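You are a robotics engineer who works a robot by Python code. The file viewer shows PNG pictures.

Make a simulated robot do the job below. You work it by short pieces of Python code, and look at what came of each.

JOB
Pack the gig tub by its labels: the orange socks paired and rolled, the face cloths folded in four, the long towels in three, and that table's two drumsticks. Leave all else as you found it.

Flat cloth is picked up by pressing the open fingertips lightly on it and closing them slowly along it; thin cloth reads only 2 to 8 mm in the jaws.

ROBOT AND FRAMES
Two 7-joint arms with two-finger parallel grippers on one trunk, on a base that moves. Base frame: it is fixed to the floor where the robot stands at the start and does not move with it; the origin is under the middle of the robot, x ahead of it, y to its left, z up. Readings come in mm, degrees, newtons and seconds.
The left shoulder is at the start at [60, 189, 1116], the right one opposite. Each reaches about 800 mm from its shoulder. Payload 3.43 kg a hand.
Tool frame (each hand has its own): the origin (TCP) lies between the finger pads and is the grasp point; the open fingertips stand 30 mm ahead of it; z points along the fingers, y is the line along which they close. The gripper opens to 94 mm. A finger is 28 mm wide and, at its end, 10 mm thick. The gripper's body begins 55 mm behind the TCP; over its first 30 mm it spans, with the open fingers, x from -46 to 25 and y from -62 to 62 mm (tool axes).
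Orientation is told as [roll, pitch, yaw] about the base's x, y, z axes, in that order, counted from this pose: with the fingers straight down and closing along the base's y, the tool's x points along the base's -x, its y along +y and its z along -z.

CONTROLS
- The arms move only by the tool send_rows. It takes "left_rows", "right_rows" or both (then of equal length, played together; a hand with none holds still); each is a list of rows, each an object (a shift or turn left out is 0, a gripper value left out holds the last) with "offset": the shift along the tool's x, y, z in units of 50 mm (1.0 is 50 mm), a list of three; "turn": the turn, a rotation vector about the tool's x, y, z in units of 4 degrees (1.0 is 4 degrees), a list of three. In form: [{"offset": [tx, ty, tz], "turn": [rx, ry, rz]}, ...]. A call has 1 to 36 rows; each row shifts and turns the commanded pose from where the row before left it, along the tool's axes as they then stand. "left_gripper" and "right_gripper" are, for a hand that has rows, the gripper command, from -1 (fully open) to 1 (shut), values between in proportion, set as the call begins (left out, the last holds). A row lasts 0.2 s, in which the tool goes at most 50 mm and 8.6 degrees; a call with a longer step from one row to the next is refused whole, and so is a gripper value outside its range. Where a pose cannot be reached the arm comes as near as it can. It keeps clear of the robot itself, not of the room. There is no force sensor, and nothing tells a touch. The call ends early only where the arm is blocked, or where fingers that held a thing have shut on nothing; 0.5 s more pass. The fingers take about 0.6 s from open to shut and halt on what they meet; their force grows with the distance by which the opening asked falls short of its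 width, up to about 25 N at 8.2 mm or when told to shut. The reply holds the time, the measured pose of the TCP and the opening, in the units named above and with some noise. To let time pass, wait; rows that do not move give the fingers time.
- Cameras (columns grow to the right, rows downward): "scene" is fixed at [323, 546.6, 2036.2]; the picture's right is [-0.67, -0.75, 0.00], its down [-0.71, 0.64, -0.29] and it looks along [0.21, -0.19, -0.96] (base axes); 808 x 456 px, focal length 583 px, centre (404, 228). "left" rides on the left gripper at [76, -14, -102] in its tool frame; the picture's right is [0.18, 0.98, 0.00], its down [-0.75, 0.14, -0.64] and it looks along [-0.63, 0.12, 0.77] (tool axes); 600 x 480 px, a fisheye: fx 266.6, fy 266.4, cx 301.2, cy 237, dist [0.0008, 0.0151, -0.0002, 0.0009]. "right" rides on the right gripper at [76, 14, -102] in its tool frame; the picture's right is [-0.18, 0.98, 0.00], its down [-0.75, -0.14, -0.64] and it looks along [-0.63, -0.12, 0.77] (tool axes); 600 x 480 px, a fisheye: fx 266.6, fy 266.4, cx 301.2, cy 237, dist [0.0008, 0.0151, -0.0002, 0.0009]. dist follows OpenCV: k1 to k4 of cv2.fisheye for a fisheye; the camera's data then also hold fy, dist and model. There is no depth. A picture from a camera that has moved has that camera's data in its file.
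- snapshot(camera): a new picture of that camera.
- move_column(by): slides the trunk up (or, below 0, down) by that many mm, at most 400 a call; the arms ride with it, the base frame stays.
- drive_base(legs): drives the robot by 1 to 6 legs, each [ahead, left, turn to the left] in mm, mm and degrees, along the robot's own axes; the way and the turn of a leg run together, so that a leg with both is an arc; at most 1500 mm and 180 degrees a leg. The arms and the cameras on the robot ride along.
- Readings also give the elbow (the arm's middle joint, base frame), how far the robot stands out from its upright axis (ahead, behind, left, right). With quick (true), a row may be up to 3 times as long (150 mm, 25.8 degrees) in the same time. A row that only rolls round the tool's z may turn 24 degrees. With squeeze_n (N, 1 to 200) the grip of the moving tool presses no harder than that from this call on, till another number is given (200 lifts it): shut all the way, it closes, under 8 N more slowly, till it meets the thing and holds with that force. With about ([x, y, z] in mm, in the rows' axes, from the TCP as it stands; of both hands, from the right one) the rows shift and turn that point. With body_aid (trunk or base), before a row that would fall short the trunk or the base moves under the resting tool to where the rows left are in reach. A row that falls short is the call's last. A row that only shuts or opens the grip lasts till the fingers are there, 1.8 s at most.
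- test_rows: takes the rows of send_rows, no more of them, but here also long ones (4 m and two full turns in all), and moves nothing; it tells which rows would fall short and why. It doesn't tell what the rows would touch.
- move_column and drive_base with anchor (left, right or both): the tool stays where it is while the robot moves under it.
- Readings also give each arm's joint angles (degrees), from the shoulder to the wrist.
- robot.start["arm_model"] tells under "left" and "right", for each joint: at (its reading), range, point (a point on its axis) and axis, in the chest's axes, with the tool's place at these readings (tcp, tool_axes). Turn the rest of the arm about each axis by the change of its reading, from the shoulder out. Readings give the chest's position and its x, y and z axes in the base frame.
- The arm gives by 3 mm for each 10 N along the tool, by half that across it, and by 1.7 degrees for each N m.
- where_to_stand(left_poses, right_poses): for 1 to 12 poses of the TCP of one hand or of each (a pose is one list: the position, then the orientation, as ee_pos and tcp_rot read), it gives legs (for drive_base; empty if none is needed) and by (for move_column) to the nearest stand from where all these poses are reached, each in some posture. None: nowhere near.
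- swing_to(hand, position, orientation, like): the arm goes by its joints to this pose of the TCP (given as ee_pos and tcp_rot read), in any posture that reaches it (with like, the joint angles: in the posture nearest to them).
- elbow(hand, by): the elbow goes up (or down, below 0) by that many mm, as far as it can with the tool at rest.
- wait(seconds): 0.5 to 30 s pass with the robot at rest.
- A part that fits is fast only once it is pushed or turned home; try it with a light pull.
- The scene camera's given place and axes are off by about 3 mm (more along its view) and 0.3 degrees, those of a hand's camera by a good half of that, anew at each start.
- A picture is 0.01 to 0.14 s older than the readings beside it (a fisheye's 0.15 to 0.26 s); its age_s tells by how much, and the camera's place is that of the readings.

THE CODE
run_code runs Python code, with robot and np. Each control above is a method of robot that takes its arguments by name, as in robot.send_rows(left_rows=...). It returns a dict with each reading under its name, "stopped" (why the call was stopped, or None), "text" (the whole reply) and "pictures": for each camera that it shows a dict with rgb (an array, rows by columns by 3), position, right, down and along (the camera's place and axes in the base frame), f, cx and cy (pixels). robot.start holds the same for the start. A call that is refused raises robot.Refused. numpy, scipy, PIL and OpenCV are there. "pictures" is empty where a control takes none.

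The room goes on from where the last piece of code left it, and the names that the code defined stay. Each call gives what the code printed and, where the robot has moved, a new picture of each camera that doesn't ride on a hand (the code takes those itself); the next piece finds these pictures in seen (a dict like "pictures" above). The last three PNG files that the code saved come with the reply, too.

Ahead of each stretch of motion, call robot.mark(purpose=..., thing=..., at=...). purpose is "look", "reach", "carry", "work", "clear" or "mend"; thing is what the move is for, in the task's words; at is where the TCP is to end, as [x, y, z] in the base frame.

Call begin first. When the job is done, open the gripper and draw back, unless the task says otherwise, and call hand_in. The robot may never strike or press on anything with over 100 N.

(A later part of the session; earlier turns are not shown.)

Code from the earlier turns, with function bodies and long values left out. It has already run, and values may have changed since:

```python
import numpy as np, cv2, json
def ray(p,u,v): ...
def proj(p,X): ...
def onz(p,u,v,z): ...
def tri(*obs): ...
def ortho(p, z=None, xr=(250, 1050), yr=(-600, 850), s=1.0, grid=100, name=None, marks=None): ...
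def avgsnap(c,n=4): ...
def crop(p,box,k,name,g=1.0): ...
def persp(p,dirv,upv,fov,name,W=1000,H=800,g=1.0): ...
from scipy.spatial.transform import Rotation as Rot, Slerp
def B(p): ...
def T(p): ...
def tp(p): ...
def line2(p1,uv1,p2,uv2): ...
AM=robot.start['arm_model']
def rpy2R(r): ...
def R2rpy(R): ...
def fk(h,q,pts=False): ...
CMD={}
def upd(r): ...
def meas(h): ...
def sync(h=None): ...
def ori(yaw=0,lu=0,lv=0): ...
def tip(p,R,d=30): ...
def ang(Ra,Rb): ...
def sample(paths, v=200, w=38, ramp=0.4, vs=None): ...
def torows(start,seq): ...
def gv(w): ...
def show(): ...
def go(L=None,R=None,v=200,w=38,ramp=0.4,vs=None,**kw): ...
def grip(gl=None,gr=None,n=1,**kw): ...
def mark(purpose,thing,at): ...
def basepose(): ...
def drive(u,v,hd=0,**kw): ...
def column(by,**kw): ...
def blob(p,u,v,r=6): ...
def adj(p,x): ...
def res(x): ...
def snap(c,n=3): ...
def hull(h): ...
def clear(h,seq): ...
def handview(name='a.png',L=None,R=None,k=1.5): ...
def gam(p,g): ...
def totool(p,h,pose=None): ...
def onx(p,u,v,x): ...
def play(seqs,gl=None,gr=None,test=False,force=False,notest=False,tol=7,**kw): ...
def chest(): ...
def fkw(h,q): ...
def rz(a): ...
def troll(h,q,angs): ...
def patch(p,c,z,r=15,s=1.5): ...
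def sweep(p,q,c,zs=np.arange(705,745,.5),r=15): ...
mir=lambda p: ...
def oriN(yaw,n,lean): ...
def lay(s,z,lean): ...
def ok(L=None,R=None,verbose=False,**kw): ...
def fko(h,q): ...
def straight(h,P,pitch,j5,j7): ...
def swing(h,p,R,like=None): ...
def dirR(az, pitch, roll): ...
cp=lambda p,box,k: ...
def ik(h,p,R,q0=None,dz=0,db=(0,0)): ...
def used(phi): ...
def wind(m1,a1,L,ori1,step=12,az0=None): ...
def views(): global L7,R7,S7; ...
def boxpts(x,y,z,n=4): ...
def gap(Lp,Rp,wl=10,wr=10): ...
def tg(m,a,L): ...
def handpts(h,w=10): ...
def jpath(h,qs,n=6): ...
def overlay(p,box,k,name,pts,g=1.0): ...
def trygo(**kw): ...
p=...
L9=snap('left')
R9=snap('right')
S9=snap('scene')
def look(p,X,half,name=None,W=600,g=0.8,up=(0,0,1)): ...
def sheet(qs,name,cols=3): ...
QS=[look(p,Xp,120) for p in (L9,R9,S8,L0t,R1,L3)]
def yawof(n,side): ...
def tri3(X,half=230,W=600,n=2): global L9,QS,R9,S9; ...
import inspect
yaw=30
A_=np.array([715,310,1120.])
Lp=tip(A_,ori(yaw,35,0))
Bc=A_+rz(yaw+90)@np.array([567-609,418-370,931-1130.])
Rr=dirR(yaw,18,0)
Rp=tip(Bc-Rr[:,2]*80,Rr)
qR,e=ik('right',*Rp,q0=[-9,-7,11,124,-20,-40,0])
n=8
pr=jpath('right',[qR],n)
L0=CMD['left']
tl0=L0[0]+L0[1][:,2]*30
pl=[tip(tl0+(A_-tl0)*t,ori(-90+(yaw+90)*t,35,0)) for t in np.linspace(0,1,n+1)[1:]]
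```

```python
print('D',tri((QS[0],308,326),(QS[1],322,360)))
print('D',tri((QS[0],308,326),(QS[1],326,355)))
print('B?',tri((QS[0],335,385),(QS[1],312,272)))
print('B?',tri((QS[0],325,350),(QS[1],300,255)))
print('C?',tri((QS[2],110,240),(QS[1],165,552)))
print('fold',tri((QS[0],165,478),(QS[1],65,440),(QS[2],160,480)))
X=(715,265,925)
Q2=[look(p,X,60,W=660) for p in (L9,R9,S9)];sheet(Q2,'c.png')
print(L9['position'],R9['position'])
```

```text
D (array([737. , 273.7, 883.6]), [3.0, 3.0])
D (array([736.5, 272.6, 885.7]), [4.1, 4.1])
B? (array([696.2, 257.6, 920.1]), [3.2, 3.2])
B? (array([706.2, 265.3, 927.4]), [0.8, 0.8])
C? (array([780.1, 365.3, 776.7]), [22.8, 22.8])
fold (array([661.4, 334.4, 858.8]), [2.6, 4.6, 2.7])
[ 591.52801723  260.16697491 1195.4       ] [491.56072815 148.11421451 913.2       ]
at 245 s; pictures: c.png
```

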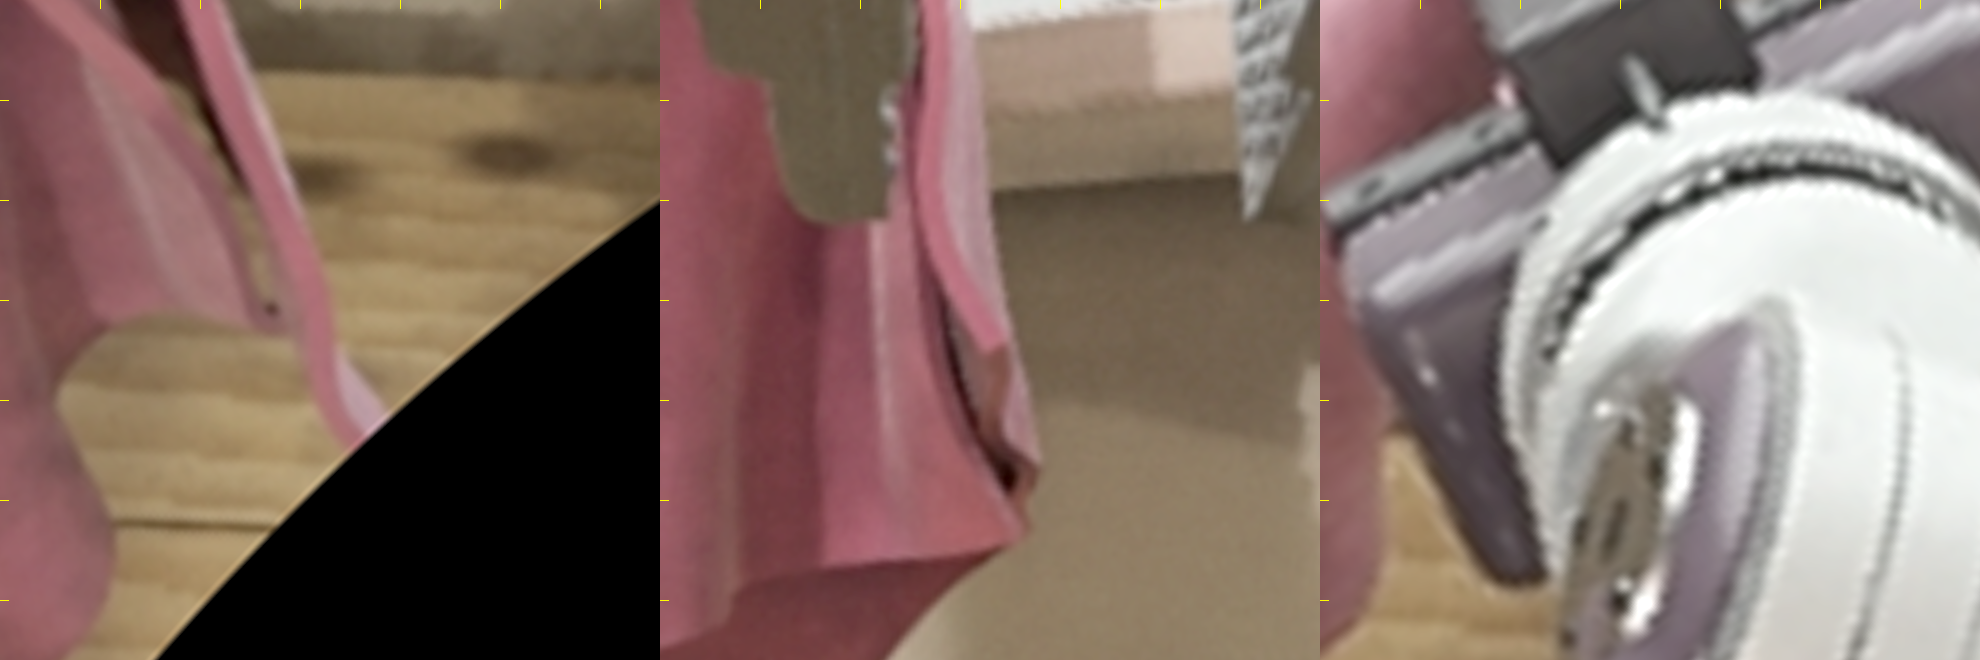

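```python
def polytri(p1,pts1,p2,poly2):
    poly2=np.array(poly2,float);d=np.vstack([np.linspace(a,b,40) for a,b in zip(poly2[:-1],poly2[1:])])
    out=[]
    for u,v in pts1:
        r=[tri((p1,u,v),(p2,*q)) for q in d];i=int(np.argmin([x[1][0] for x in r]));out.append(r[i][0]);print((u,v),r[i],d[i].round())
    return np.array(out)
E=polytri(Q2[0],[(195,10),(245,130),(290,230),(312,300),(322,380),(345,435),(360,460)],Q2[1],[(272,0),(266,120),(268,200),(285,260),(310,305),(332,345)])
E2=polytri(Q2[0],[(160,100),(215,190),(250,280),(280,325)],Q2[1],[(240,100),(250,250),(280,380),(320,470),(362,530)])
o,d=ray(Q2[1],332,345)
for s in (215,220,225,230): print(o+d*s, proj(Q2[0],o+d*s))
print(onz(Q2[1],378,470,895))
```

```text
(195, 10) (array([734.3, 287. , 993.9]), [1.3, 1.3]) [272.   0.]
(245, 130) (array([717.7, 278.2, 988.3]), [0.6, 0.6]) [272.   0.]
(290, 230) (array([703.9, 270.6, 983.7]), [0.2, 0.2]) [272.   0.]
(312, 300) (array([696.6, 266.9, 975.9]), [0.0, 0.0]) [270.  31.]
(322, 380) (array([692.6, 265.4, 954.7]), [0.0, 0.0]) [267. 149.]
(345, 435) (array([686.1, 261.4, 947.6]), [0.0, 0.0]) [268. 184.]
(360, 460) (array([681.6, 258.8, 948.5]), [0.0, 0.0]) [267. 173.]
(160, 100) (array([777.6, 303.4, 901.6]), [0.0, 0.0]) [309. 445.]
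(215, 190) (array([758.4, 290.7, 897.9]), [0.0, 0.0]) [318. 465.]
(250, 280) (array([732.9, 281.4, 907.9]), [0.0, 0.0]) [298. 422.]
(280, 325) (array([725. , 275.2, 904.6]), [0.0, 0.0]) [307. 440.]
[682.08859785 247.43385426 920.92916726] [422.65499938 513.58419664]
[686.51947854 249.74361333 921.10891534] [410.01702245 488.80295847]
[690.95035923 252.05337239 921.28866341] [397.52821647 464.31422287]
[695.38123992 254.36313145 921.46841149] [385.18595586 440.11284146]
[796.79980837 294.6363919  895.        ]
at 245 s; pictures: none, as the robot has not moved
```

```python
Rr=dirR(29,18,0);Rp=tip((706.5,266,923),Rr)
mark('reach','face cloths',Rp[0])
go(R=[Rp],v=110,gr=32)
upd(robot.wait(seconds=0.5))
tri3((700,262,923),half=60,n=2);show()
```

```text
left [ 697.6  310.5 1144.2] z [ 0.57 -0.   -0.82] y [-0.41  0.87 -0.29] w 4.0 err [-0.2  0.5 -0.4] 0.1 q [-12.0, 6.0, 4.0, 88.0, -9.0, 48.0, 46.0]
right [680.8 252.1 931.4] z [ 0.83  0.46 -0.31] y [-0.49  0.87 -0.  ] w 31.9 err [-0.7 -0.1 -0.9] 0.2 q [-29.0, 12.0, 40.0, 106.0, 0.0, -50.0, -0.0]
base [176. 191.] 0.9 chest z 1010.2 t 248.2
at 251 s; pictures: scene, b.png, a.png
```

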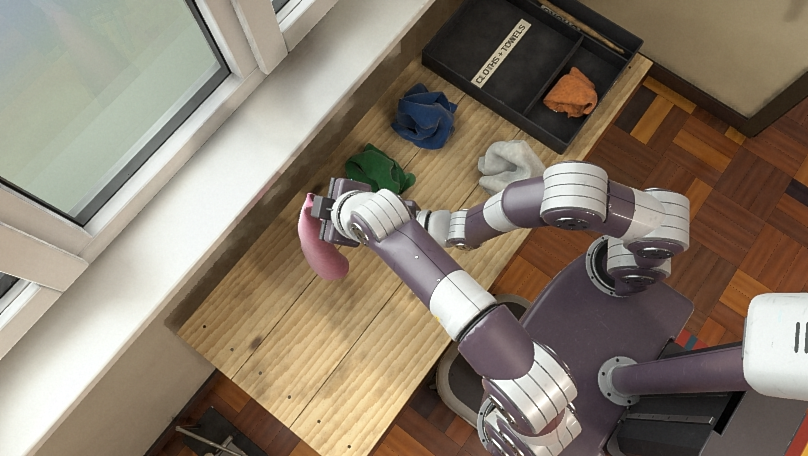

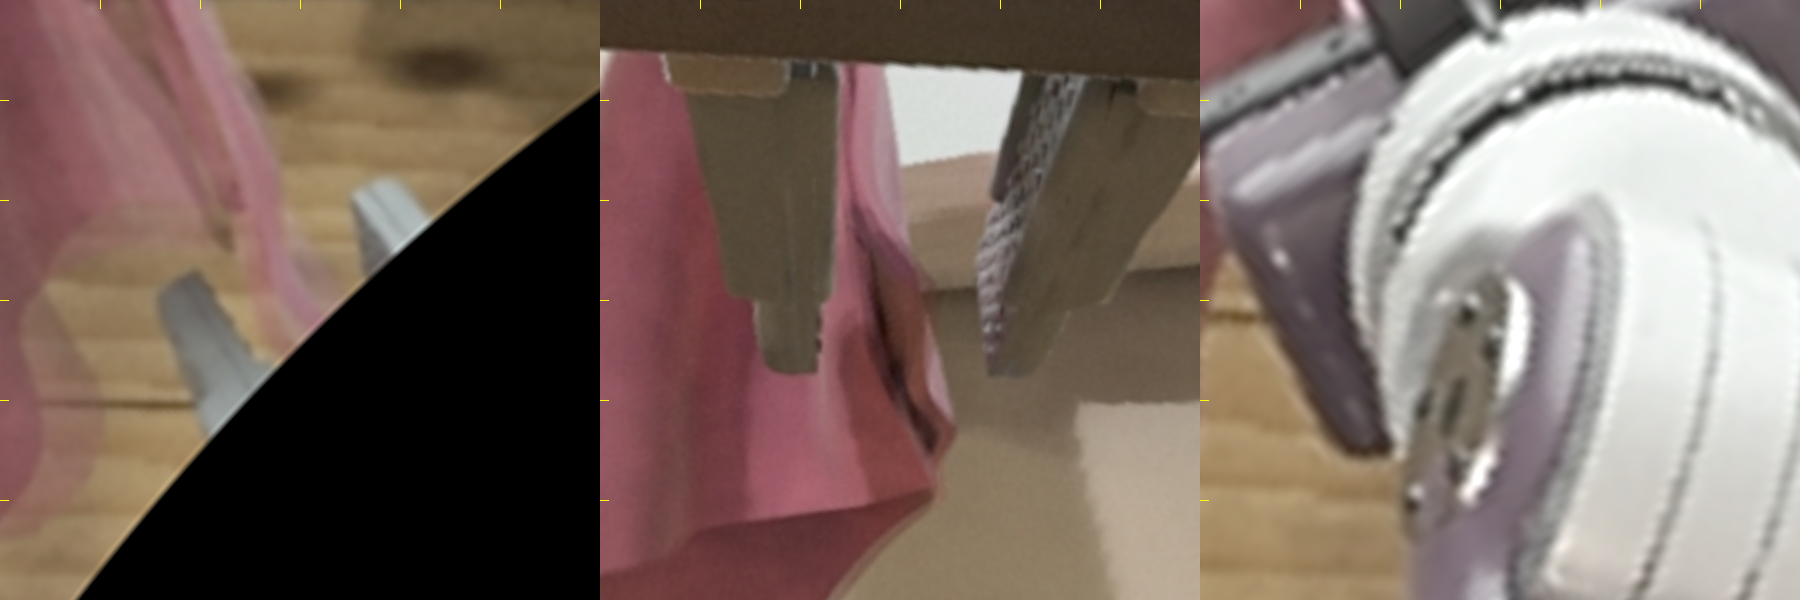

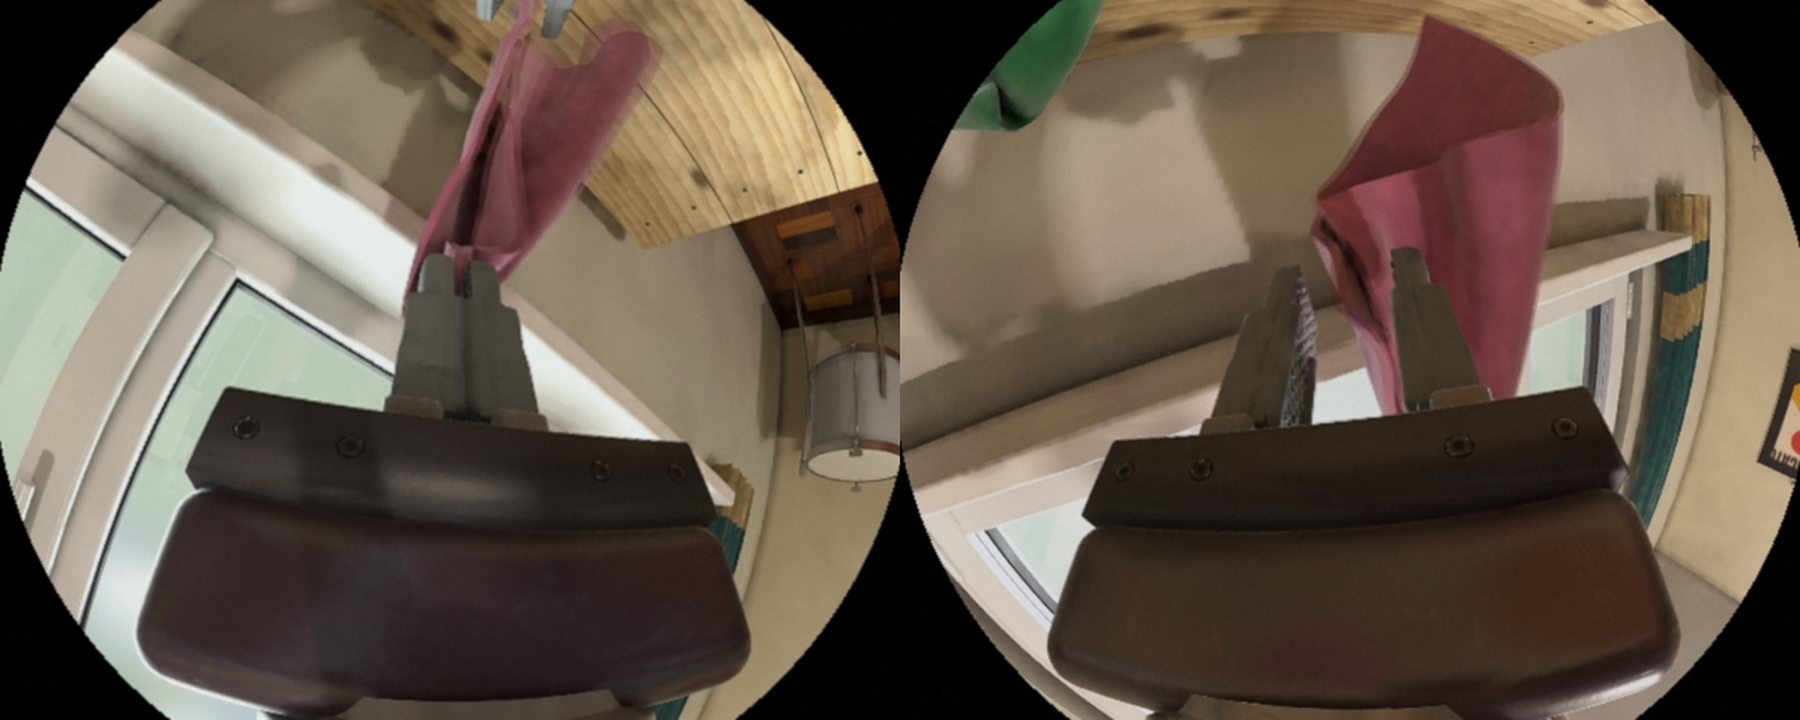

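```python
X,e=tri((Q2[1],332,345),(QS[1],308,262));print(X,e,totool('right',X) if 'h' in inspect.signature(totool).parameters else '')
p,Rm=meas('right');print(Rm.T@(X-p))
X,e=tri((Q2[1],362,535),(QS[1],334,490));print(X,e,Rm.T@(X-p))
```

```text
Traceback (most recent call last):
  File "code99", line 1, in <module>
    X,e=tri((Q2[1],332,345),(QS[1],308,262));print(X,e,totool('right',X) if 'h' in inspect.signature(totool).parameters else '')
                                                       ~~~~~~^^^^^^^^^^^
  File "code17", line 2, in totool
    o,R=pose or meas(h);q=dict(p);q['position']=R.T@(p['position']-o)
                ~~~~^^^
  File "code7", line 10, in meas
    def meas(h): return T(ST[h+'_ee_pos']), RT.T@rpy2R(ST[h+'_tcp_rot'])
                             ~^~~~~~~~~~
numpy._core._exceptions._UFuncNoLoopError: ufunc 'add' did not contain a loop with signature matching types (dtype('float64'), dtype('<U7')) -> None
at 251 s; pictures: none, as the robot has not moved
```

```python
p,Rm=meas('right')
X,e=tri((Q2[1],332,345),(QS[1],308,262));print(X,e,Rm.T@(X-p))
X,e=tri((Q2[1],362,535),(QS[1],334,490));print(X,e,Rm.T@(X-p))
```

```text
[674.2 246.4 921.6] [2.9, 2.9] [11.96944869 -1.759943   -5.06433804]
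[739.8 270.6 885.2] [0.3, 0.3] [ 25.12176235 -12.34255654  71.93556414]
at 251 s; pictures: none, as the robot has not moved
```

```python
grip(gr=0,squeeze_n=25);show()
def tipof(P): return P[0]+P[1][:,2]*30
Rf=tip((580,265,1000),ori(90,30,0));Lf=tip((580,455,1005),ori(-90,30,0))
qR,e=ik('right',*Rf,q0=[10,0,10,110,20,40,60]);print(qR,e,ik('left',*Lf))
n=10
pr=jpath('right',[qR],n);pr[-1]=Rf
tl0=tipof(CMD['left']);tr0=tipof(CMD['right'])
for i,b in enumerate(pr): print(tipof(b).round(),b[1][:,2].round(2),b[1][:,0].round(2))
```

```text
left [ 697.6  310.5 1144.2] z [ 0.57 -0.   -0.82] y [-0.41  0.87 -0.29] w 4.0 err [-0.2  0.5 -0.4] 0.1 q [-12.0, 6.0, 4.0, 88.0, -9.0, 48.0, 46.0]
right [681.9 252.5 931.3] z [ 0.83  0.46 -0.31] y [-0.49  0.87 -0.  ] w 6.6 err [ 0.3  0.3 -1. ] 0.1 q [-29.0, 12.0, 40.0, 106.0, 0.0, -50.0, -0.0]
base [176. 191.] 0.9 chest z 1010.2 t 251.9
[-48.   7.   7. 105. -32.  44. -21.] 0.0 (array([  17.,  -18.,   19.,  119.,   16.,   32., -119.]), 0.0)
[695. 290. 921.] [ 0.77  0.5  -0.39] [-0.29 -0.27 -0.92]
[680. 309. 921.] [ 0.71  0.52 -0.48] [-0.3  -0.4  -0.87]
[664. 322. 922.] [ 0.64  0.52 -0.56] [-0.28 -0.52 -0.81]
[649. 328. 925.] [ 0.59  0.5  -0.64] [-0.25 -0.64 -0.73]
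[634. 329. 931.] [ 0.54  0.45 -0.71] [-0.21 -0.74 -0.63]
[620. 325. 939.] [ 0.51  0.39 -0.77] [-0.16 -0.83 -0.53]
[609. 316. 951.] [ 0.49  0.31 -0.81] [-0.11 -0.91 -0.41]
[599. 303. 966.] [ 0.49  0.22 -0.84] [-0.06 -0.96 -0.28]
[591. 286. 985.] [ 0.5   0.12 -0.86] [-0.03 -0.99 -0.15]
[ 580.  265. 1000.] [ 0.5   0.   -0.87] [-0. -1. -0.]
at 252 s; pictures: scene
```

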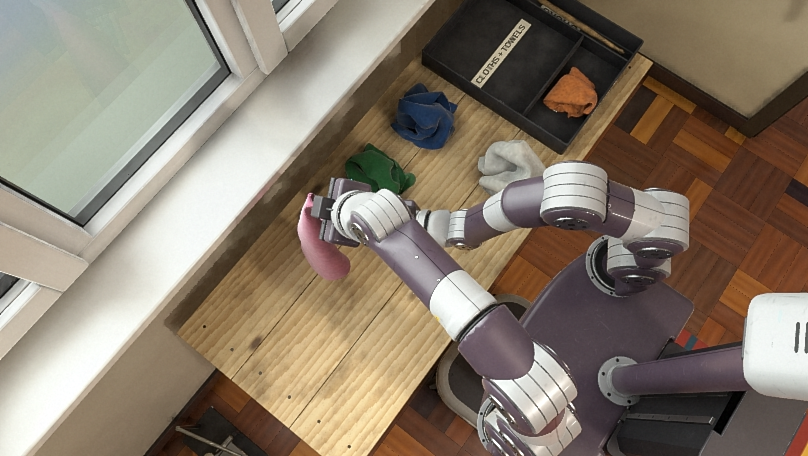

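```python
Rf=tip((570,130,1005),ori(90,30,0));Lf=tip((570,320,1010),ori(-90,30,0))
qR,e=ik('right',*Rf,q0=[10,0,10,110,20,40,60]);print(qR,e,ik('left',*Lf))
n=10
pr=jpath('right',[qR],n);pr[-1]=Rf
pl=[];d0=tl0-tr0;d1=tipof(Lf)-tipof(Rf)
for i,b in enumerate(pr):
    t=(i+1)/n
    d=d0/np.linalg.norm(d0)*(1-t)+d1/np.linalg.norm(d1)*t;d=d/np.linalg.norm(d)*(190 if i>0 else 195)
    a=tip(tipof(b)+d,ori(30-120*t,35-5*t,0));pl.append(a)
    print(tipof(a).round(),tipof(b).round(),b[1][:,2].round(2),gap(a,b))
print(ok(pl,pr,verbose=True))
```

```text
[-29.  -9.   8. 124. -26.  35. -42.] 0.0 (array([-16., -15.,  10., 126., -15.,  32., -63.]), 0.0)
[ 706.  332. 1111.] [698. 270. 926.] [ 0.79  0.47 -0.38] 136
[ 695.  352. 1102.] [687. 270. 931.] [ 0.75  0.47 -0.46] 126
[ 682.  370. 1094.] [675. 266. 935.] [ 0.71  0.46 -0.54] 125
[ 668.  383. 1083.] [662. 257. 941.] [ 0.67  0.43 -0.61] 118
[ 652.  391. 1068.] [647. 244. 947.] [ 0.63  0.38 -0.68] 116
[ 637.  391. 1052.] [633. 227. 955.] [ 0.59  0.33 -0.74] 106
[ 620.  382. 1035.] [617. 206. 964.] [ 0.56  0.26 -0.79] 103
[ 604.  366. 1021.] [602. 182. 974.] [ 0.53  0.17 -0.83] 105
[ 586.  343. 1010.] [586. 155. 986.] [ 0.51  0.08 -0.86] 94
[ 570.  320. 1010.] [ 570.  130. 1005.] [ 0.5   0.   -0.87] 90
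True
at 254 s; pictures: scene
```

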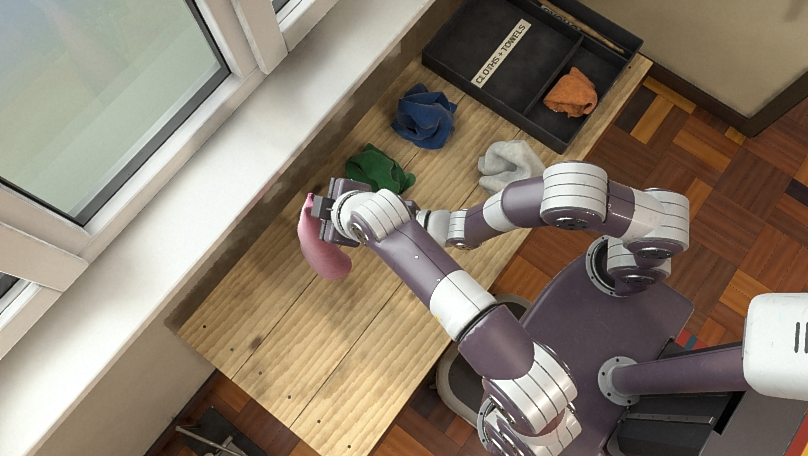

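```python
def spread(Rf,Lf,qguess,dist,yaw0,lean0,yaw1=-90,lean1=30,n=10):
    tl0=tipof(CMD['left']);tr0=tipof(CMD['right'])
    qR,e=ik('right',*Rf,q0=qguess)
    pr=jpath('right',[qR],n);pr[-1]=Rf
    pl=[];d0=tl0-tr0;d1=tipof(Lf)-tipof(Rf)
    for i,b in enumerate(pr):
        t=(i+1)/n
        d=d0/np.linalg.norm(d0)*(1-t)+d1/np.linalg.norm(d1)*t;d=d/np.linalg.norm(d)*dist
        pl.append(tip(tipof(b)+d,ori(yaw0+(yaw1-yaw0)*t,lean0+(lean1-lean0)*t,0)))
    return pl,pr
Rf=tip((570,130,1020),ori(90,30,0));Lf=tip((570,320,1025),ori(-90,30,0))
pl,pr=spread(Rf,Lf,[-29,-9,8,124,-26,35,-42],190,30,35)
mark('work','face cloths',Rf[0])
go(L=pl,R=pr,v=180,w=36)
upd(robot.wait(seconds=1.0));show()
tri3((590,225,900),half=200,n=1)
```

```text
left [ 554.5  320.7 1051.3] z [ 0.5   0.   -0.87] y [0.87 0.01 0.5 ] w 4.0 err [-0.5  0.7  0.3] 0.3 q [-16.0, -16.0, 10.0, 125.0, -14.0, 33.0, -64.0]
right [ 554.4  129.9 1045.9] z [ 0.5  -0.   -0.87] y [-0.87  0.   -0.5 ] w 3.1 err [-0.6 -0.1 -0.1] 0.2 q [-30.0, -11.0, 9.0, 122.0, -25.0, 36.0, -42.0]
base [176. 191.] 0.9 chest z 1013.2 t 259.9
at 261 s; pictures: scene, b.png, a.png
```

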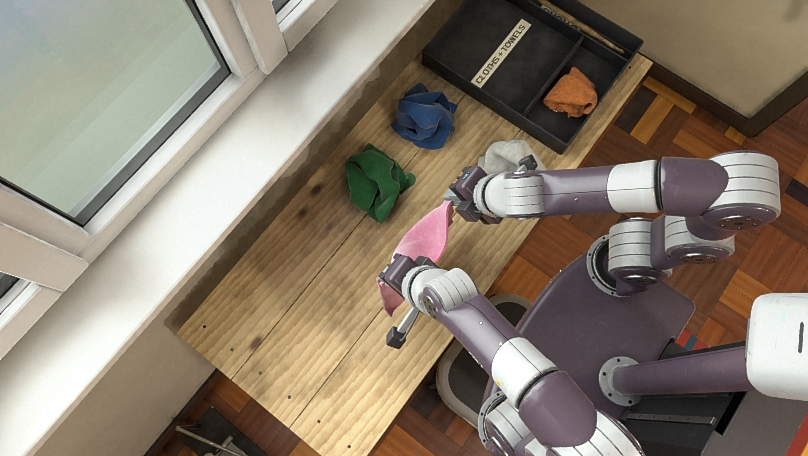

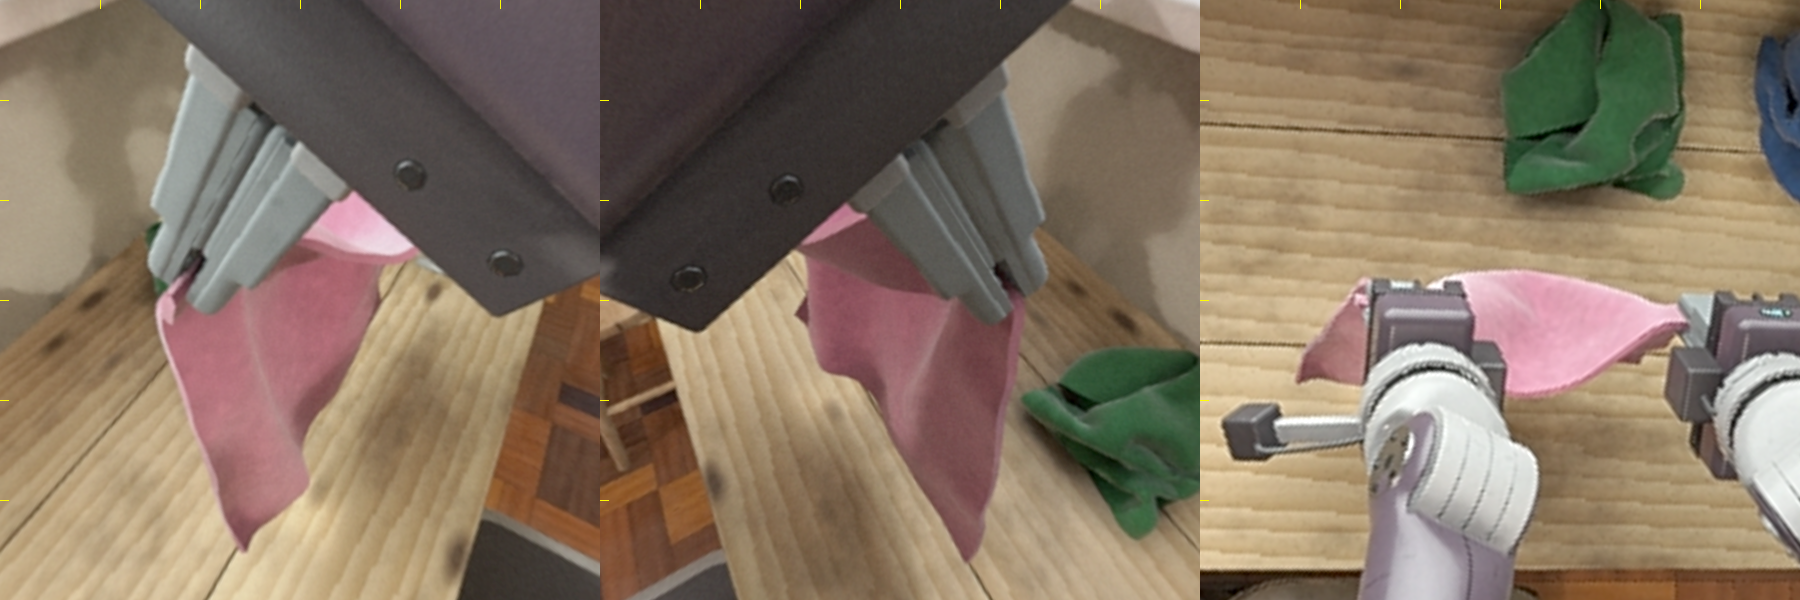

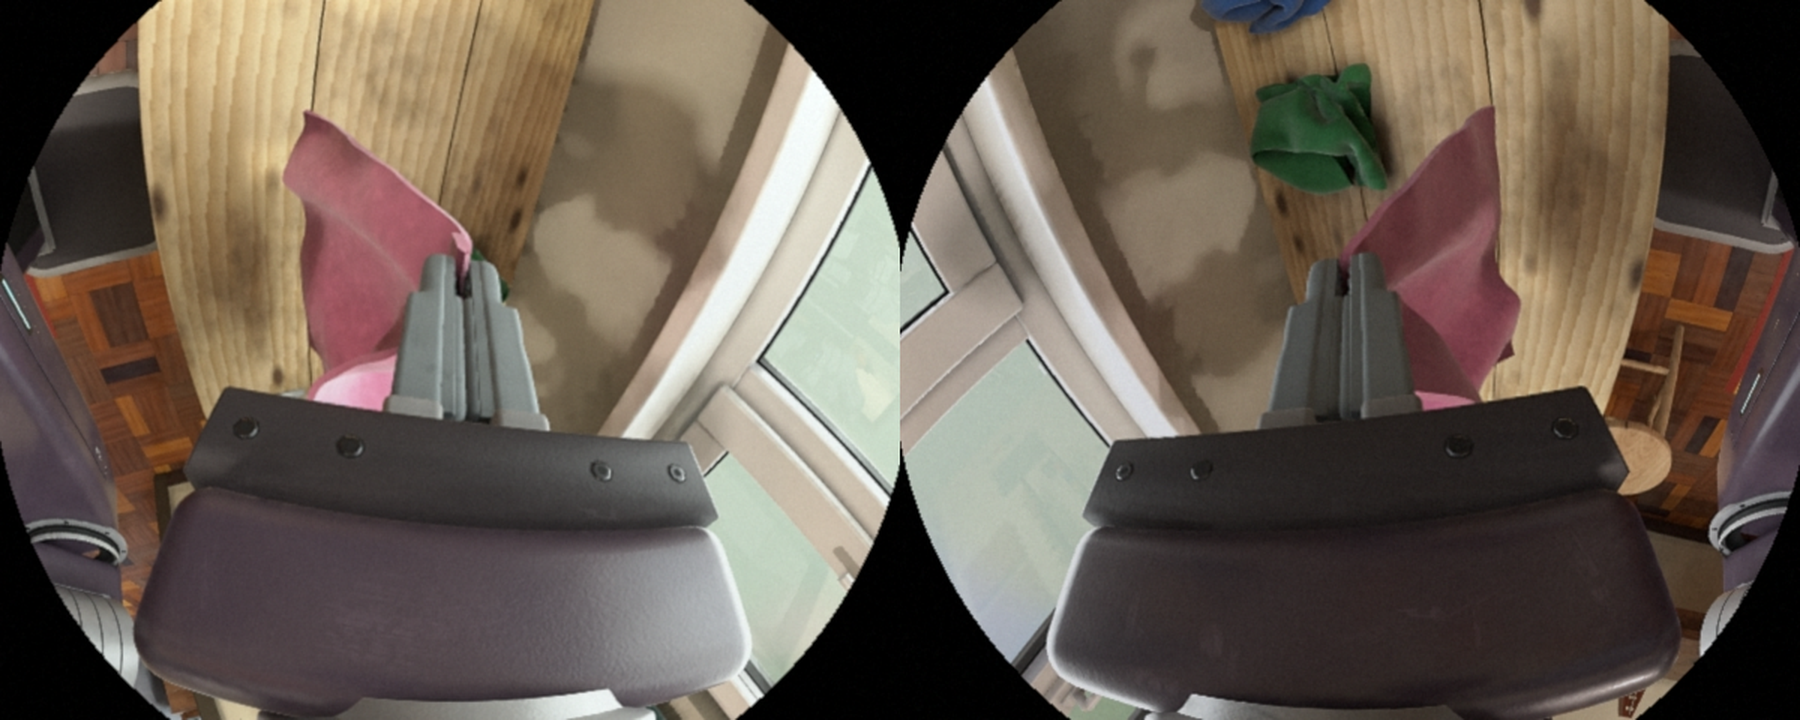

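```python
D=tri((QS[0],245,551),(QS[2],98,383),(QS[1],196,315));print('D',D)
print('C',tri((QS[1],368,561),(QS[2],440,362)),tri((QS[1],368,561),(QS[0],378,292)))
print('bulge',tri((QS[2],330,397),(QS[0],375,258)),tri((QS[2],330,397),(QS[1],200,245)))
print('A',tri((QS[0],170,322),(QS[2],160,300)),tri((QS[0],158,310),(QS[2],162,282)))
Q3=[look(L9,tipof(meas('left')),60,W=600),look(R9,tipof(meas('right')),60,W=600),look(S9,(570,230,1000),150,W=600)];sheet(Q3,'c.png')
```

```text
D (array([548.8, 349.5, 783.3]), [11.7, 6.3, 5.6])
C (array([565.5,  90.1, 775.4]), [0.3, 0.3]) (array([570.4,  89.7, 781.2]), [5.7, 5.7])
bulge (array([531.7, 222.6, 962.2]), [12.4, 12.4]) (array([524.8, 222. , 977.4]), [6.6, 6.6])
A (array([ 571.2,  337.2, 1016.6]), [2.6, 2.6]) (array([ 581.8,  334.3, 1012.3]), [1.2, 1.2])
at 261 s; pictures: c.png
```

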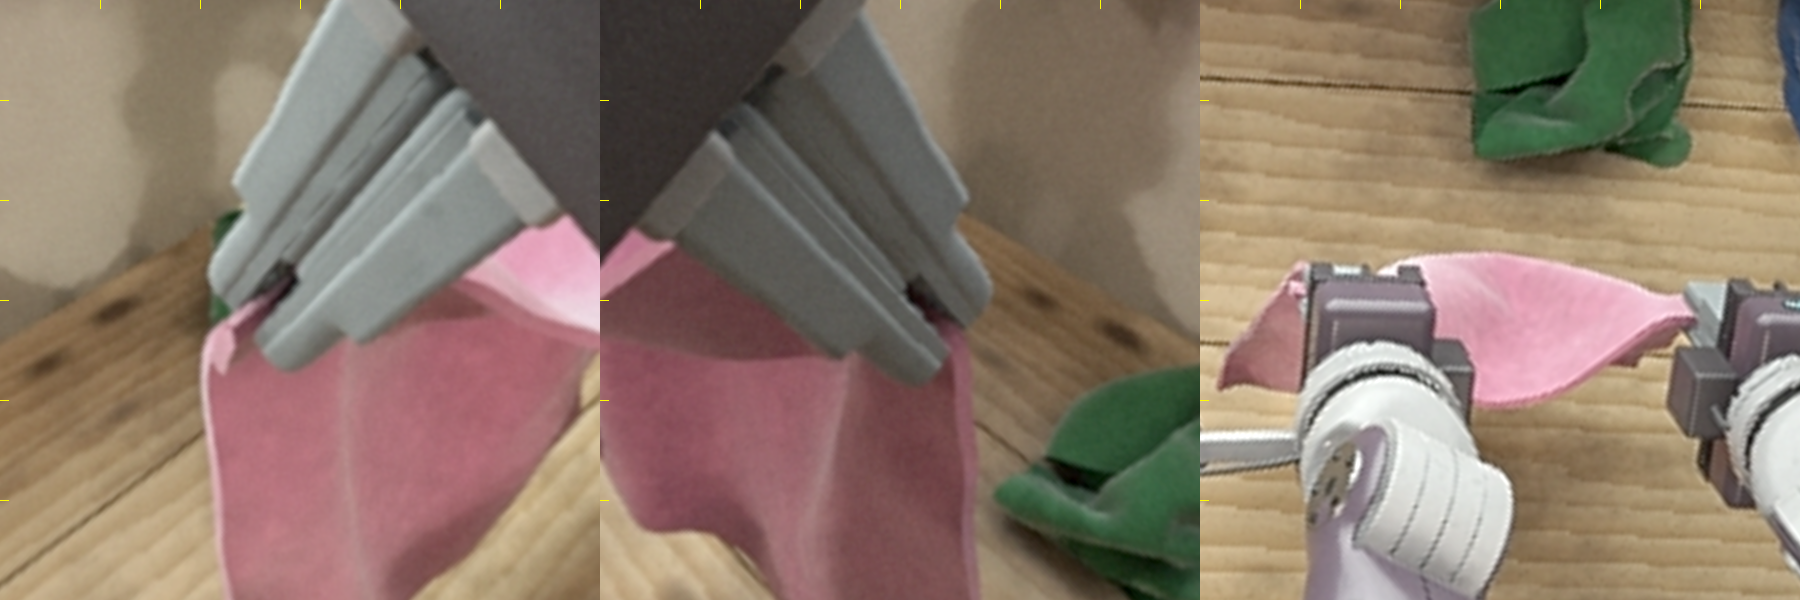

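```python
def two(u,vc,z,d,lean,dzL=0,duL=0):
    return tip((u+duL,vc+d/2,z+dzL),ori(-90,lean,0)),tip((u,vc-d/2,z),ori(90,lean,0))
for a in [(515,250,985,232,15),(515,250,985,232,22),(560,250,900,232,25),(660,250,840,232,35),(550,250,730,232,45),(480,250,735,232,45)]:
    l,r=two(*a);print(a,ik('left',*l),ik('right',*r),gap(l,r))
o=ortho(S9,z=725,xr=(400,920),yr=(-250,560),s=1.6,grid=50,name='c.png')
```

```text
(515, 250, 985, 232, 15) (array([ -5., -16.,  10., 128.,  -1.,  44., -85.]), 0.0) (array([-30.,  -9.,   8., 123., -10.,  46., -53.]), 0.0) 132
(515, 250, 985, 232, 22) (array([ -5., -18.,   6., 136.,  -3.,  35., -83.]), 0.0) (array([-34., -13.,  10., 128., -19.,  39., -43.]), 0.0) 132
(560, 250, 900, 232, 25) (array([ -5.,  -8.,  21., 133.,  -9.,  10., -77.]), 0.0) (array([-29.,  -7.,  26., 123., -38.,  20., -26.]), 0.0) 132
(660, 250, 840, 232, 35) (array([ -4.,  12.,  26., 120.,   8., -13., -95.]), 0.0) (array([-24., -13.,  72.,  82., -62.,  15.,  -9.]), 0.0) 132
(550, 250, 730, 232, 45) (array([ -7.,   4.,  74., 114.,   5., -57., -88.]), 0.0) (array([ -41.,  -15.,   95.,   92., -131.,   38.,   81.]), 0.0) 132
(480, 250, 735, 232, 45) (array([-13., -16.,  91., 120.,  10., -60., -86.]), 0.0) (array([ -59.,  -18.,   92.,  106., -120.,   44.,   89.]), 0.0) 132
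at 261 s; pictures: c.png
```

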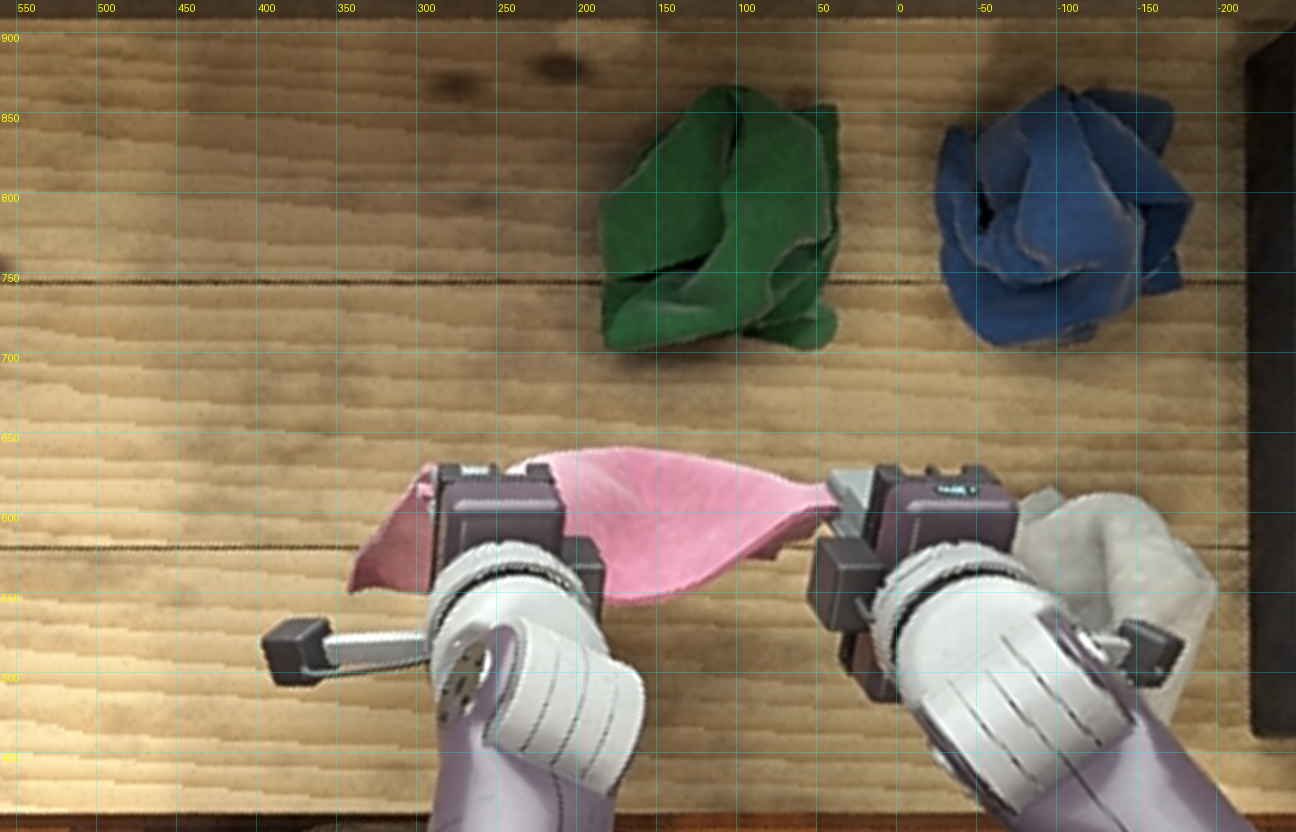

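```python
for dz,db in [(-120,(0,40)),(-180,(0,40)),(-180,(-70,40)),(-240,(-70,40)),(-140,(-70,40))]:
    print('dz',dz,db)
    for a in [(525,240,985,232,30),(560,240,900,232,30),(660,240,840,232,32),(550,240,730,232,42),(490,240,735,232,42)]:
        l,r=two(*a);print('  ',a,*ik('left',*l,dz=dz,db=db),*ik('right',*r,dz=dz,db=db))
```

```text
dz -120 (0, 40)
   (525, 240, 985, 232, 30) [-21. -18.  -6. 125. -12.  53. -64.] 0.0 [-24. -18.  -6. 124. -15.  54. -59.] 0.0
   (560, 240, 900, 232, 30) [-18. -17.  10. 126. -15.  33. -62.] 0.0 [-20. -16.   8. 127. -18.  34. -56.] 0.0
   (660, 240, 840, 232, 32) [-13.   1.  16. 114. -20.  19. -60.] 0.0 [-14.   3.  13. 116. -24.  19. -54.] 0.0
   (550, 240, 730, 232, 42) [-23.  -3.  34. 142.  27. -35. -95.] 0.0 [ -27.  -18.   51.  131. -140.   28.   75.] 0.0
   (490, 240, 735, 232, 42) [ -35.  -18.   43.  147. -139.   35.   82.] 1.4 [ -39.  -18.   43.  147. -132.   35.   80.] 0.0
dz -180 (0, 40)
   (525, 240, 985, 232, 30) [-19. -17. -12. 121. -10.  55. -69.] 19.7 [-21. -17. -12. 121. -12.  55. -65.] 20.6
   (560, 240, 900, 232, 30) [-18. -17.   4. 119. -12.  46. -67.] 0.0 [-20. -16.   3. 120. -14.  47. -62.] 0.0
   (660, 240, 840, 232, 32) [-13.  -0.   9. 110. -13.  30. -68.] 0.0 [-14.   1.   7. 112. -15.  31. -64.] 0.0
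   (550, 240, 730, 232, 42) [ -23.  -18.   31.  140. -129.   19.   58.] 0.0 [ -26.  -18.   31.  140. -121.   20.   53.] 0.0
   (490, 240, 735, 232, 42) [ -37.  -18.   26.  147. -103.   26.   45.] 18.2 [-41. -18.  25. 147. -98.  28.  45.] 14.2
dz -180 (-70, 40)
   (525, 240, 985, 232, 30) [-15.  -5. -12. 110.  -8.  55. -73.] 13.9 [-17.  -5. -12. 110. -10.  55. -70.] 14.9
   (560, 240, 900, 232, 30) [-14.  -5.   4. 107.  -9.  44. -72.] 0.0 [-15.  -4.   3. 108. -11.  45. -68.] 0.0
   (660, 240, 840, 232, 32) [-11.  13.   7.  96.  -9.  33. -73.] 0.0 [-12.  14.   5.  97. -12.  34. -70.] 0.0
   (550, 240, 730, 232, 42) [ -17.  -18.   46.  117. -117.   12.   40.] 0.0 [ -19.  -18.   46.  117. -110.   14.   35.] 0.0
   (490, 240, 735, 232, 42) [ -22.  -18.   31.  138. -126.   17.   54.] 0.0 [ -25.  -18.   31.  137. -118.   19.   49.] 0.0
dz -240 (-70, 40)
   (525, 240, 985, 232, 30) [-14.  -7. -12. 105.  -7.  55. -75.] 39.6 [-16.  -7. -12. 106.  -9.  55. -72.] 40.1
   (560, 240, 900, 232, 30) [-14.   3. -12. 105.  -8.  55. -74.] 2.6 [-15.   3. -12. 106.  -9.  55. -71.] 3.6
   (660, 240, 840, 232, 32) [-11.  13.   2.  89.  -7.  45. -76.] 0.0 [-12.  13.   1.  90.  -9.  45. -73.] 0.0
   (550, 240, 730, 232, 42) [-17. -18.  32. 121. -63.  12. -15.] 0.0 [-19. -18.  32. 120. -65.  14. -11.] 0.0
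   (490, 240, 735, 232, 42) [-22. -18.  14. 141. -76.  14.   1.] 0.0 [-25. -18.  14. 141. -74.  17.   3.] 0.0
dz -140 (-70, 40)
   (525, 240, 985, 232, 30) [-16. -10.   1. 107.  -9.  54. -72.] 0.0 [-18.  -9.  -0. 107. -11.  55. -68.] 0.0
   (560, 240, 900, 232, 30) [-14.  -5.   8. 112. -11.  36. -70.] 0.0 [-15.  -4.   6. 113. -13.  37. -65.] 0.0
   (660, 240, 840, 232, 32) [-11.  14.  10.  99. -12.  26. -71.] 0.0 [-12.  15.   8. 101. -14.  26. -67.] 0.0
   (550, 240, 730, 232, 42) [ -17.  -18.   57.  112. -137.   15.   60.] 0.0 [ -19.  -18.   57.  112. -129.   17.   55.] 0.0
   (490, 240, 735, 232, 42) [ -22.   -2.   24.  144.   30.  -29. -100.] 0.0 [ -25.  -18.   45.  132. -134.   24.   67.] 0.0
at 261 s; pictures: none, as the robot has not moved
```

```python
def shoulder(h):
    c,A=chest();return c+A@np.array(AM[h]['point'][0])
def inpl(h,X,yaw,lean):
    s=shoulder(h);d=np.array(X[:2],float)-s[:2];d/=np.linalg.norm(d)
    return tip(X,oriN(yaw,d,lean))
def two(u,vc,z,d,lean,dzL=0,duL=0):
    return inpl('left',(u+duL,vc+d/2,z+dzL),-90,lean),inpl('right',(u,vc-d/2,z),90,lean)
def twopath(lst):
    ps=[two(*a) for a in lst];return dict(L=[p[0] for p in ps],R=[p[1] for p in ps])
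print(shoulder('left'),shoulder('right'))
P=[(525,195,990,232,18,8),(535,195,940,232,20,8),(600,195,880,232,26,6),(660,195,840,232,32,4),(610,195,800,232,40),(550,195,730,232,45),(480,195,735,232,45)]
for a in P:
    l,r=two(*a);print('  ',a,*ik('left',*l),*ik('right',*r),gap(l,r),l[1][:,0].round(2))
print(ok(**twopath(P),verbose=True))
mark('work','face cloths',two(*P[0])[1][0])
go(**twopath(P[:1]),v=120)
upd(robot.wait(seconds=1.0));show()
tri3((540,195,900),half=200,n=1)
```

```text
[221.76231948 380.90328951 912.96665   ] [225.53751792   3.30848578 912.40441   ]
   (525, 195, 990, 232, 18, 8) [-14. -15.   9. 126.  -0.  43. -76.] 0.0 [-14. -15.   9. 128.  -0.  41. -75.] 0.0 146 [ 0.01  1.   -0.07]
   (535, 195, 940, 232, 20, 8) [-14. -13.  15. 130.  -0.  29. -76.] 0.0 [-14. -12.  15. 131.  -0.  27. -76.] 0.0 147 [ 0.01  1.   -0.07]
   (600, 195, 880, 232, 26, 6) [-12.  -0.  23. 124.  -1.   8. -78.] 0.0 [-11.   1.  22. 125.  -1.   6. -78.] 0.0 148 [ 0.02  1.   -0.08]
   (660, 195, 840, 232, 32, 4) [-10.  12.  26. 116.   2.  -5. -82.] 0.0 [ -9.  12.  27. 116.   0.  -6. -80.] 0.0 148 [ 0.02  1.   -0.08]
   (610, 195, 800, 232, 40) [-12.   5.  46. 121.   1. -31. -80.] 0.0 [-11.   5.  46. 122.   0. -32. -79.] 0.0 154 [ 0.04  0.99 -0.11]
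   (550, 195, 730, 232, 45) [-14.   5.  74. 113.   1. -56. -77.] 0.0 [-13.   5.  73. 114.   0. -56. -77.] 0.0 160 [ 0.06  0.99 -0.15]
   (480, 195, 735, 232, 45) [-19. -16.  90. 119.   3. -58. -74.] 0.0 [-18. -15.  90. 120.   1. -59. -73.] 0.0 168 [ 0.07  0.98 -0.18]
left hand would fall short: row 13, 14, 15 (row 13: the arm would meet the robot's body; short by 9.0 mm and 0.0 degrees; the last pose is in reach with the trunk moved by 200.0 mm; with body_aid the robot looks for a place from which the rows are in reach)
right hand would fall short: row 13, 14, 15 (row 13: the arm would meet the robot's body; short by 10.0 mm and 0.0 degrees; the last pose is i
False
left [ 516.1  313.1 1026.4] z [ 0.3  -0.07 -0.95] y [0.95 0.01 0.3 ] w 3.9 err [ 0.2  0.1 -0.1] 0.3 q [-14.0, -16.0, 11.0, 126.0, -0.0, 41.0, -76.0]
right [ 515.7   76.5 1018.4] z [ 0.3   0.08 -0.95] y [-0.95  0.01 -0.3 ] w 3.1 err [-0.3 -0.2 -0.1] 0.3 q [-14.0, -14.0, 7.0, 130.0, 0.0, 38.0, -76.0]
base [176. 191.] 0.9 chest z 1016.9 t 264.1
at 266 s; pictures: scene, b.png, a.png
```

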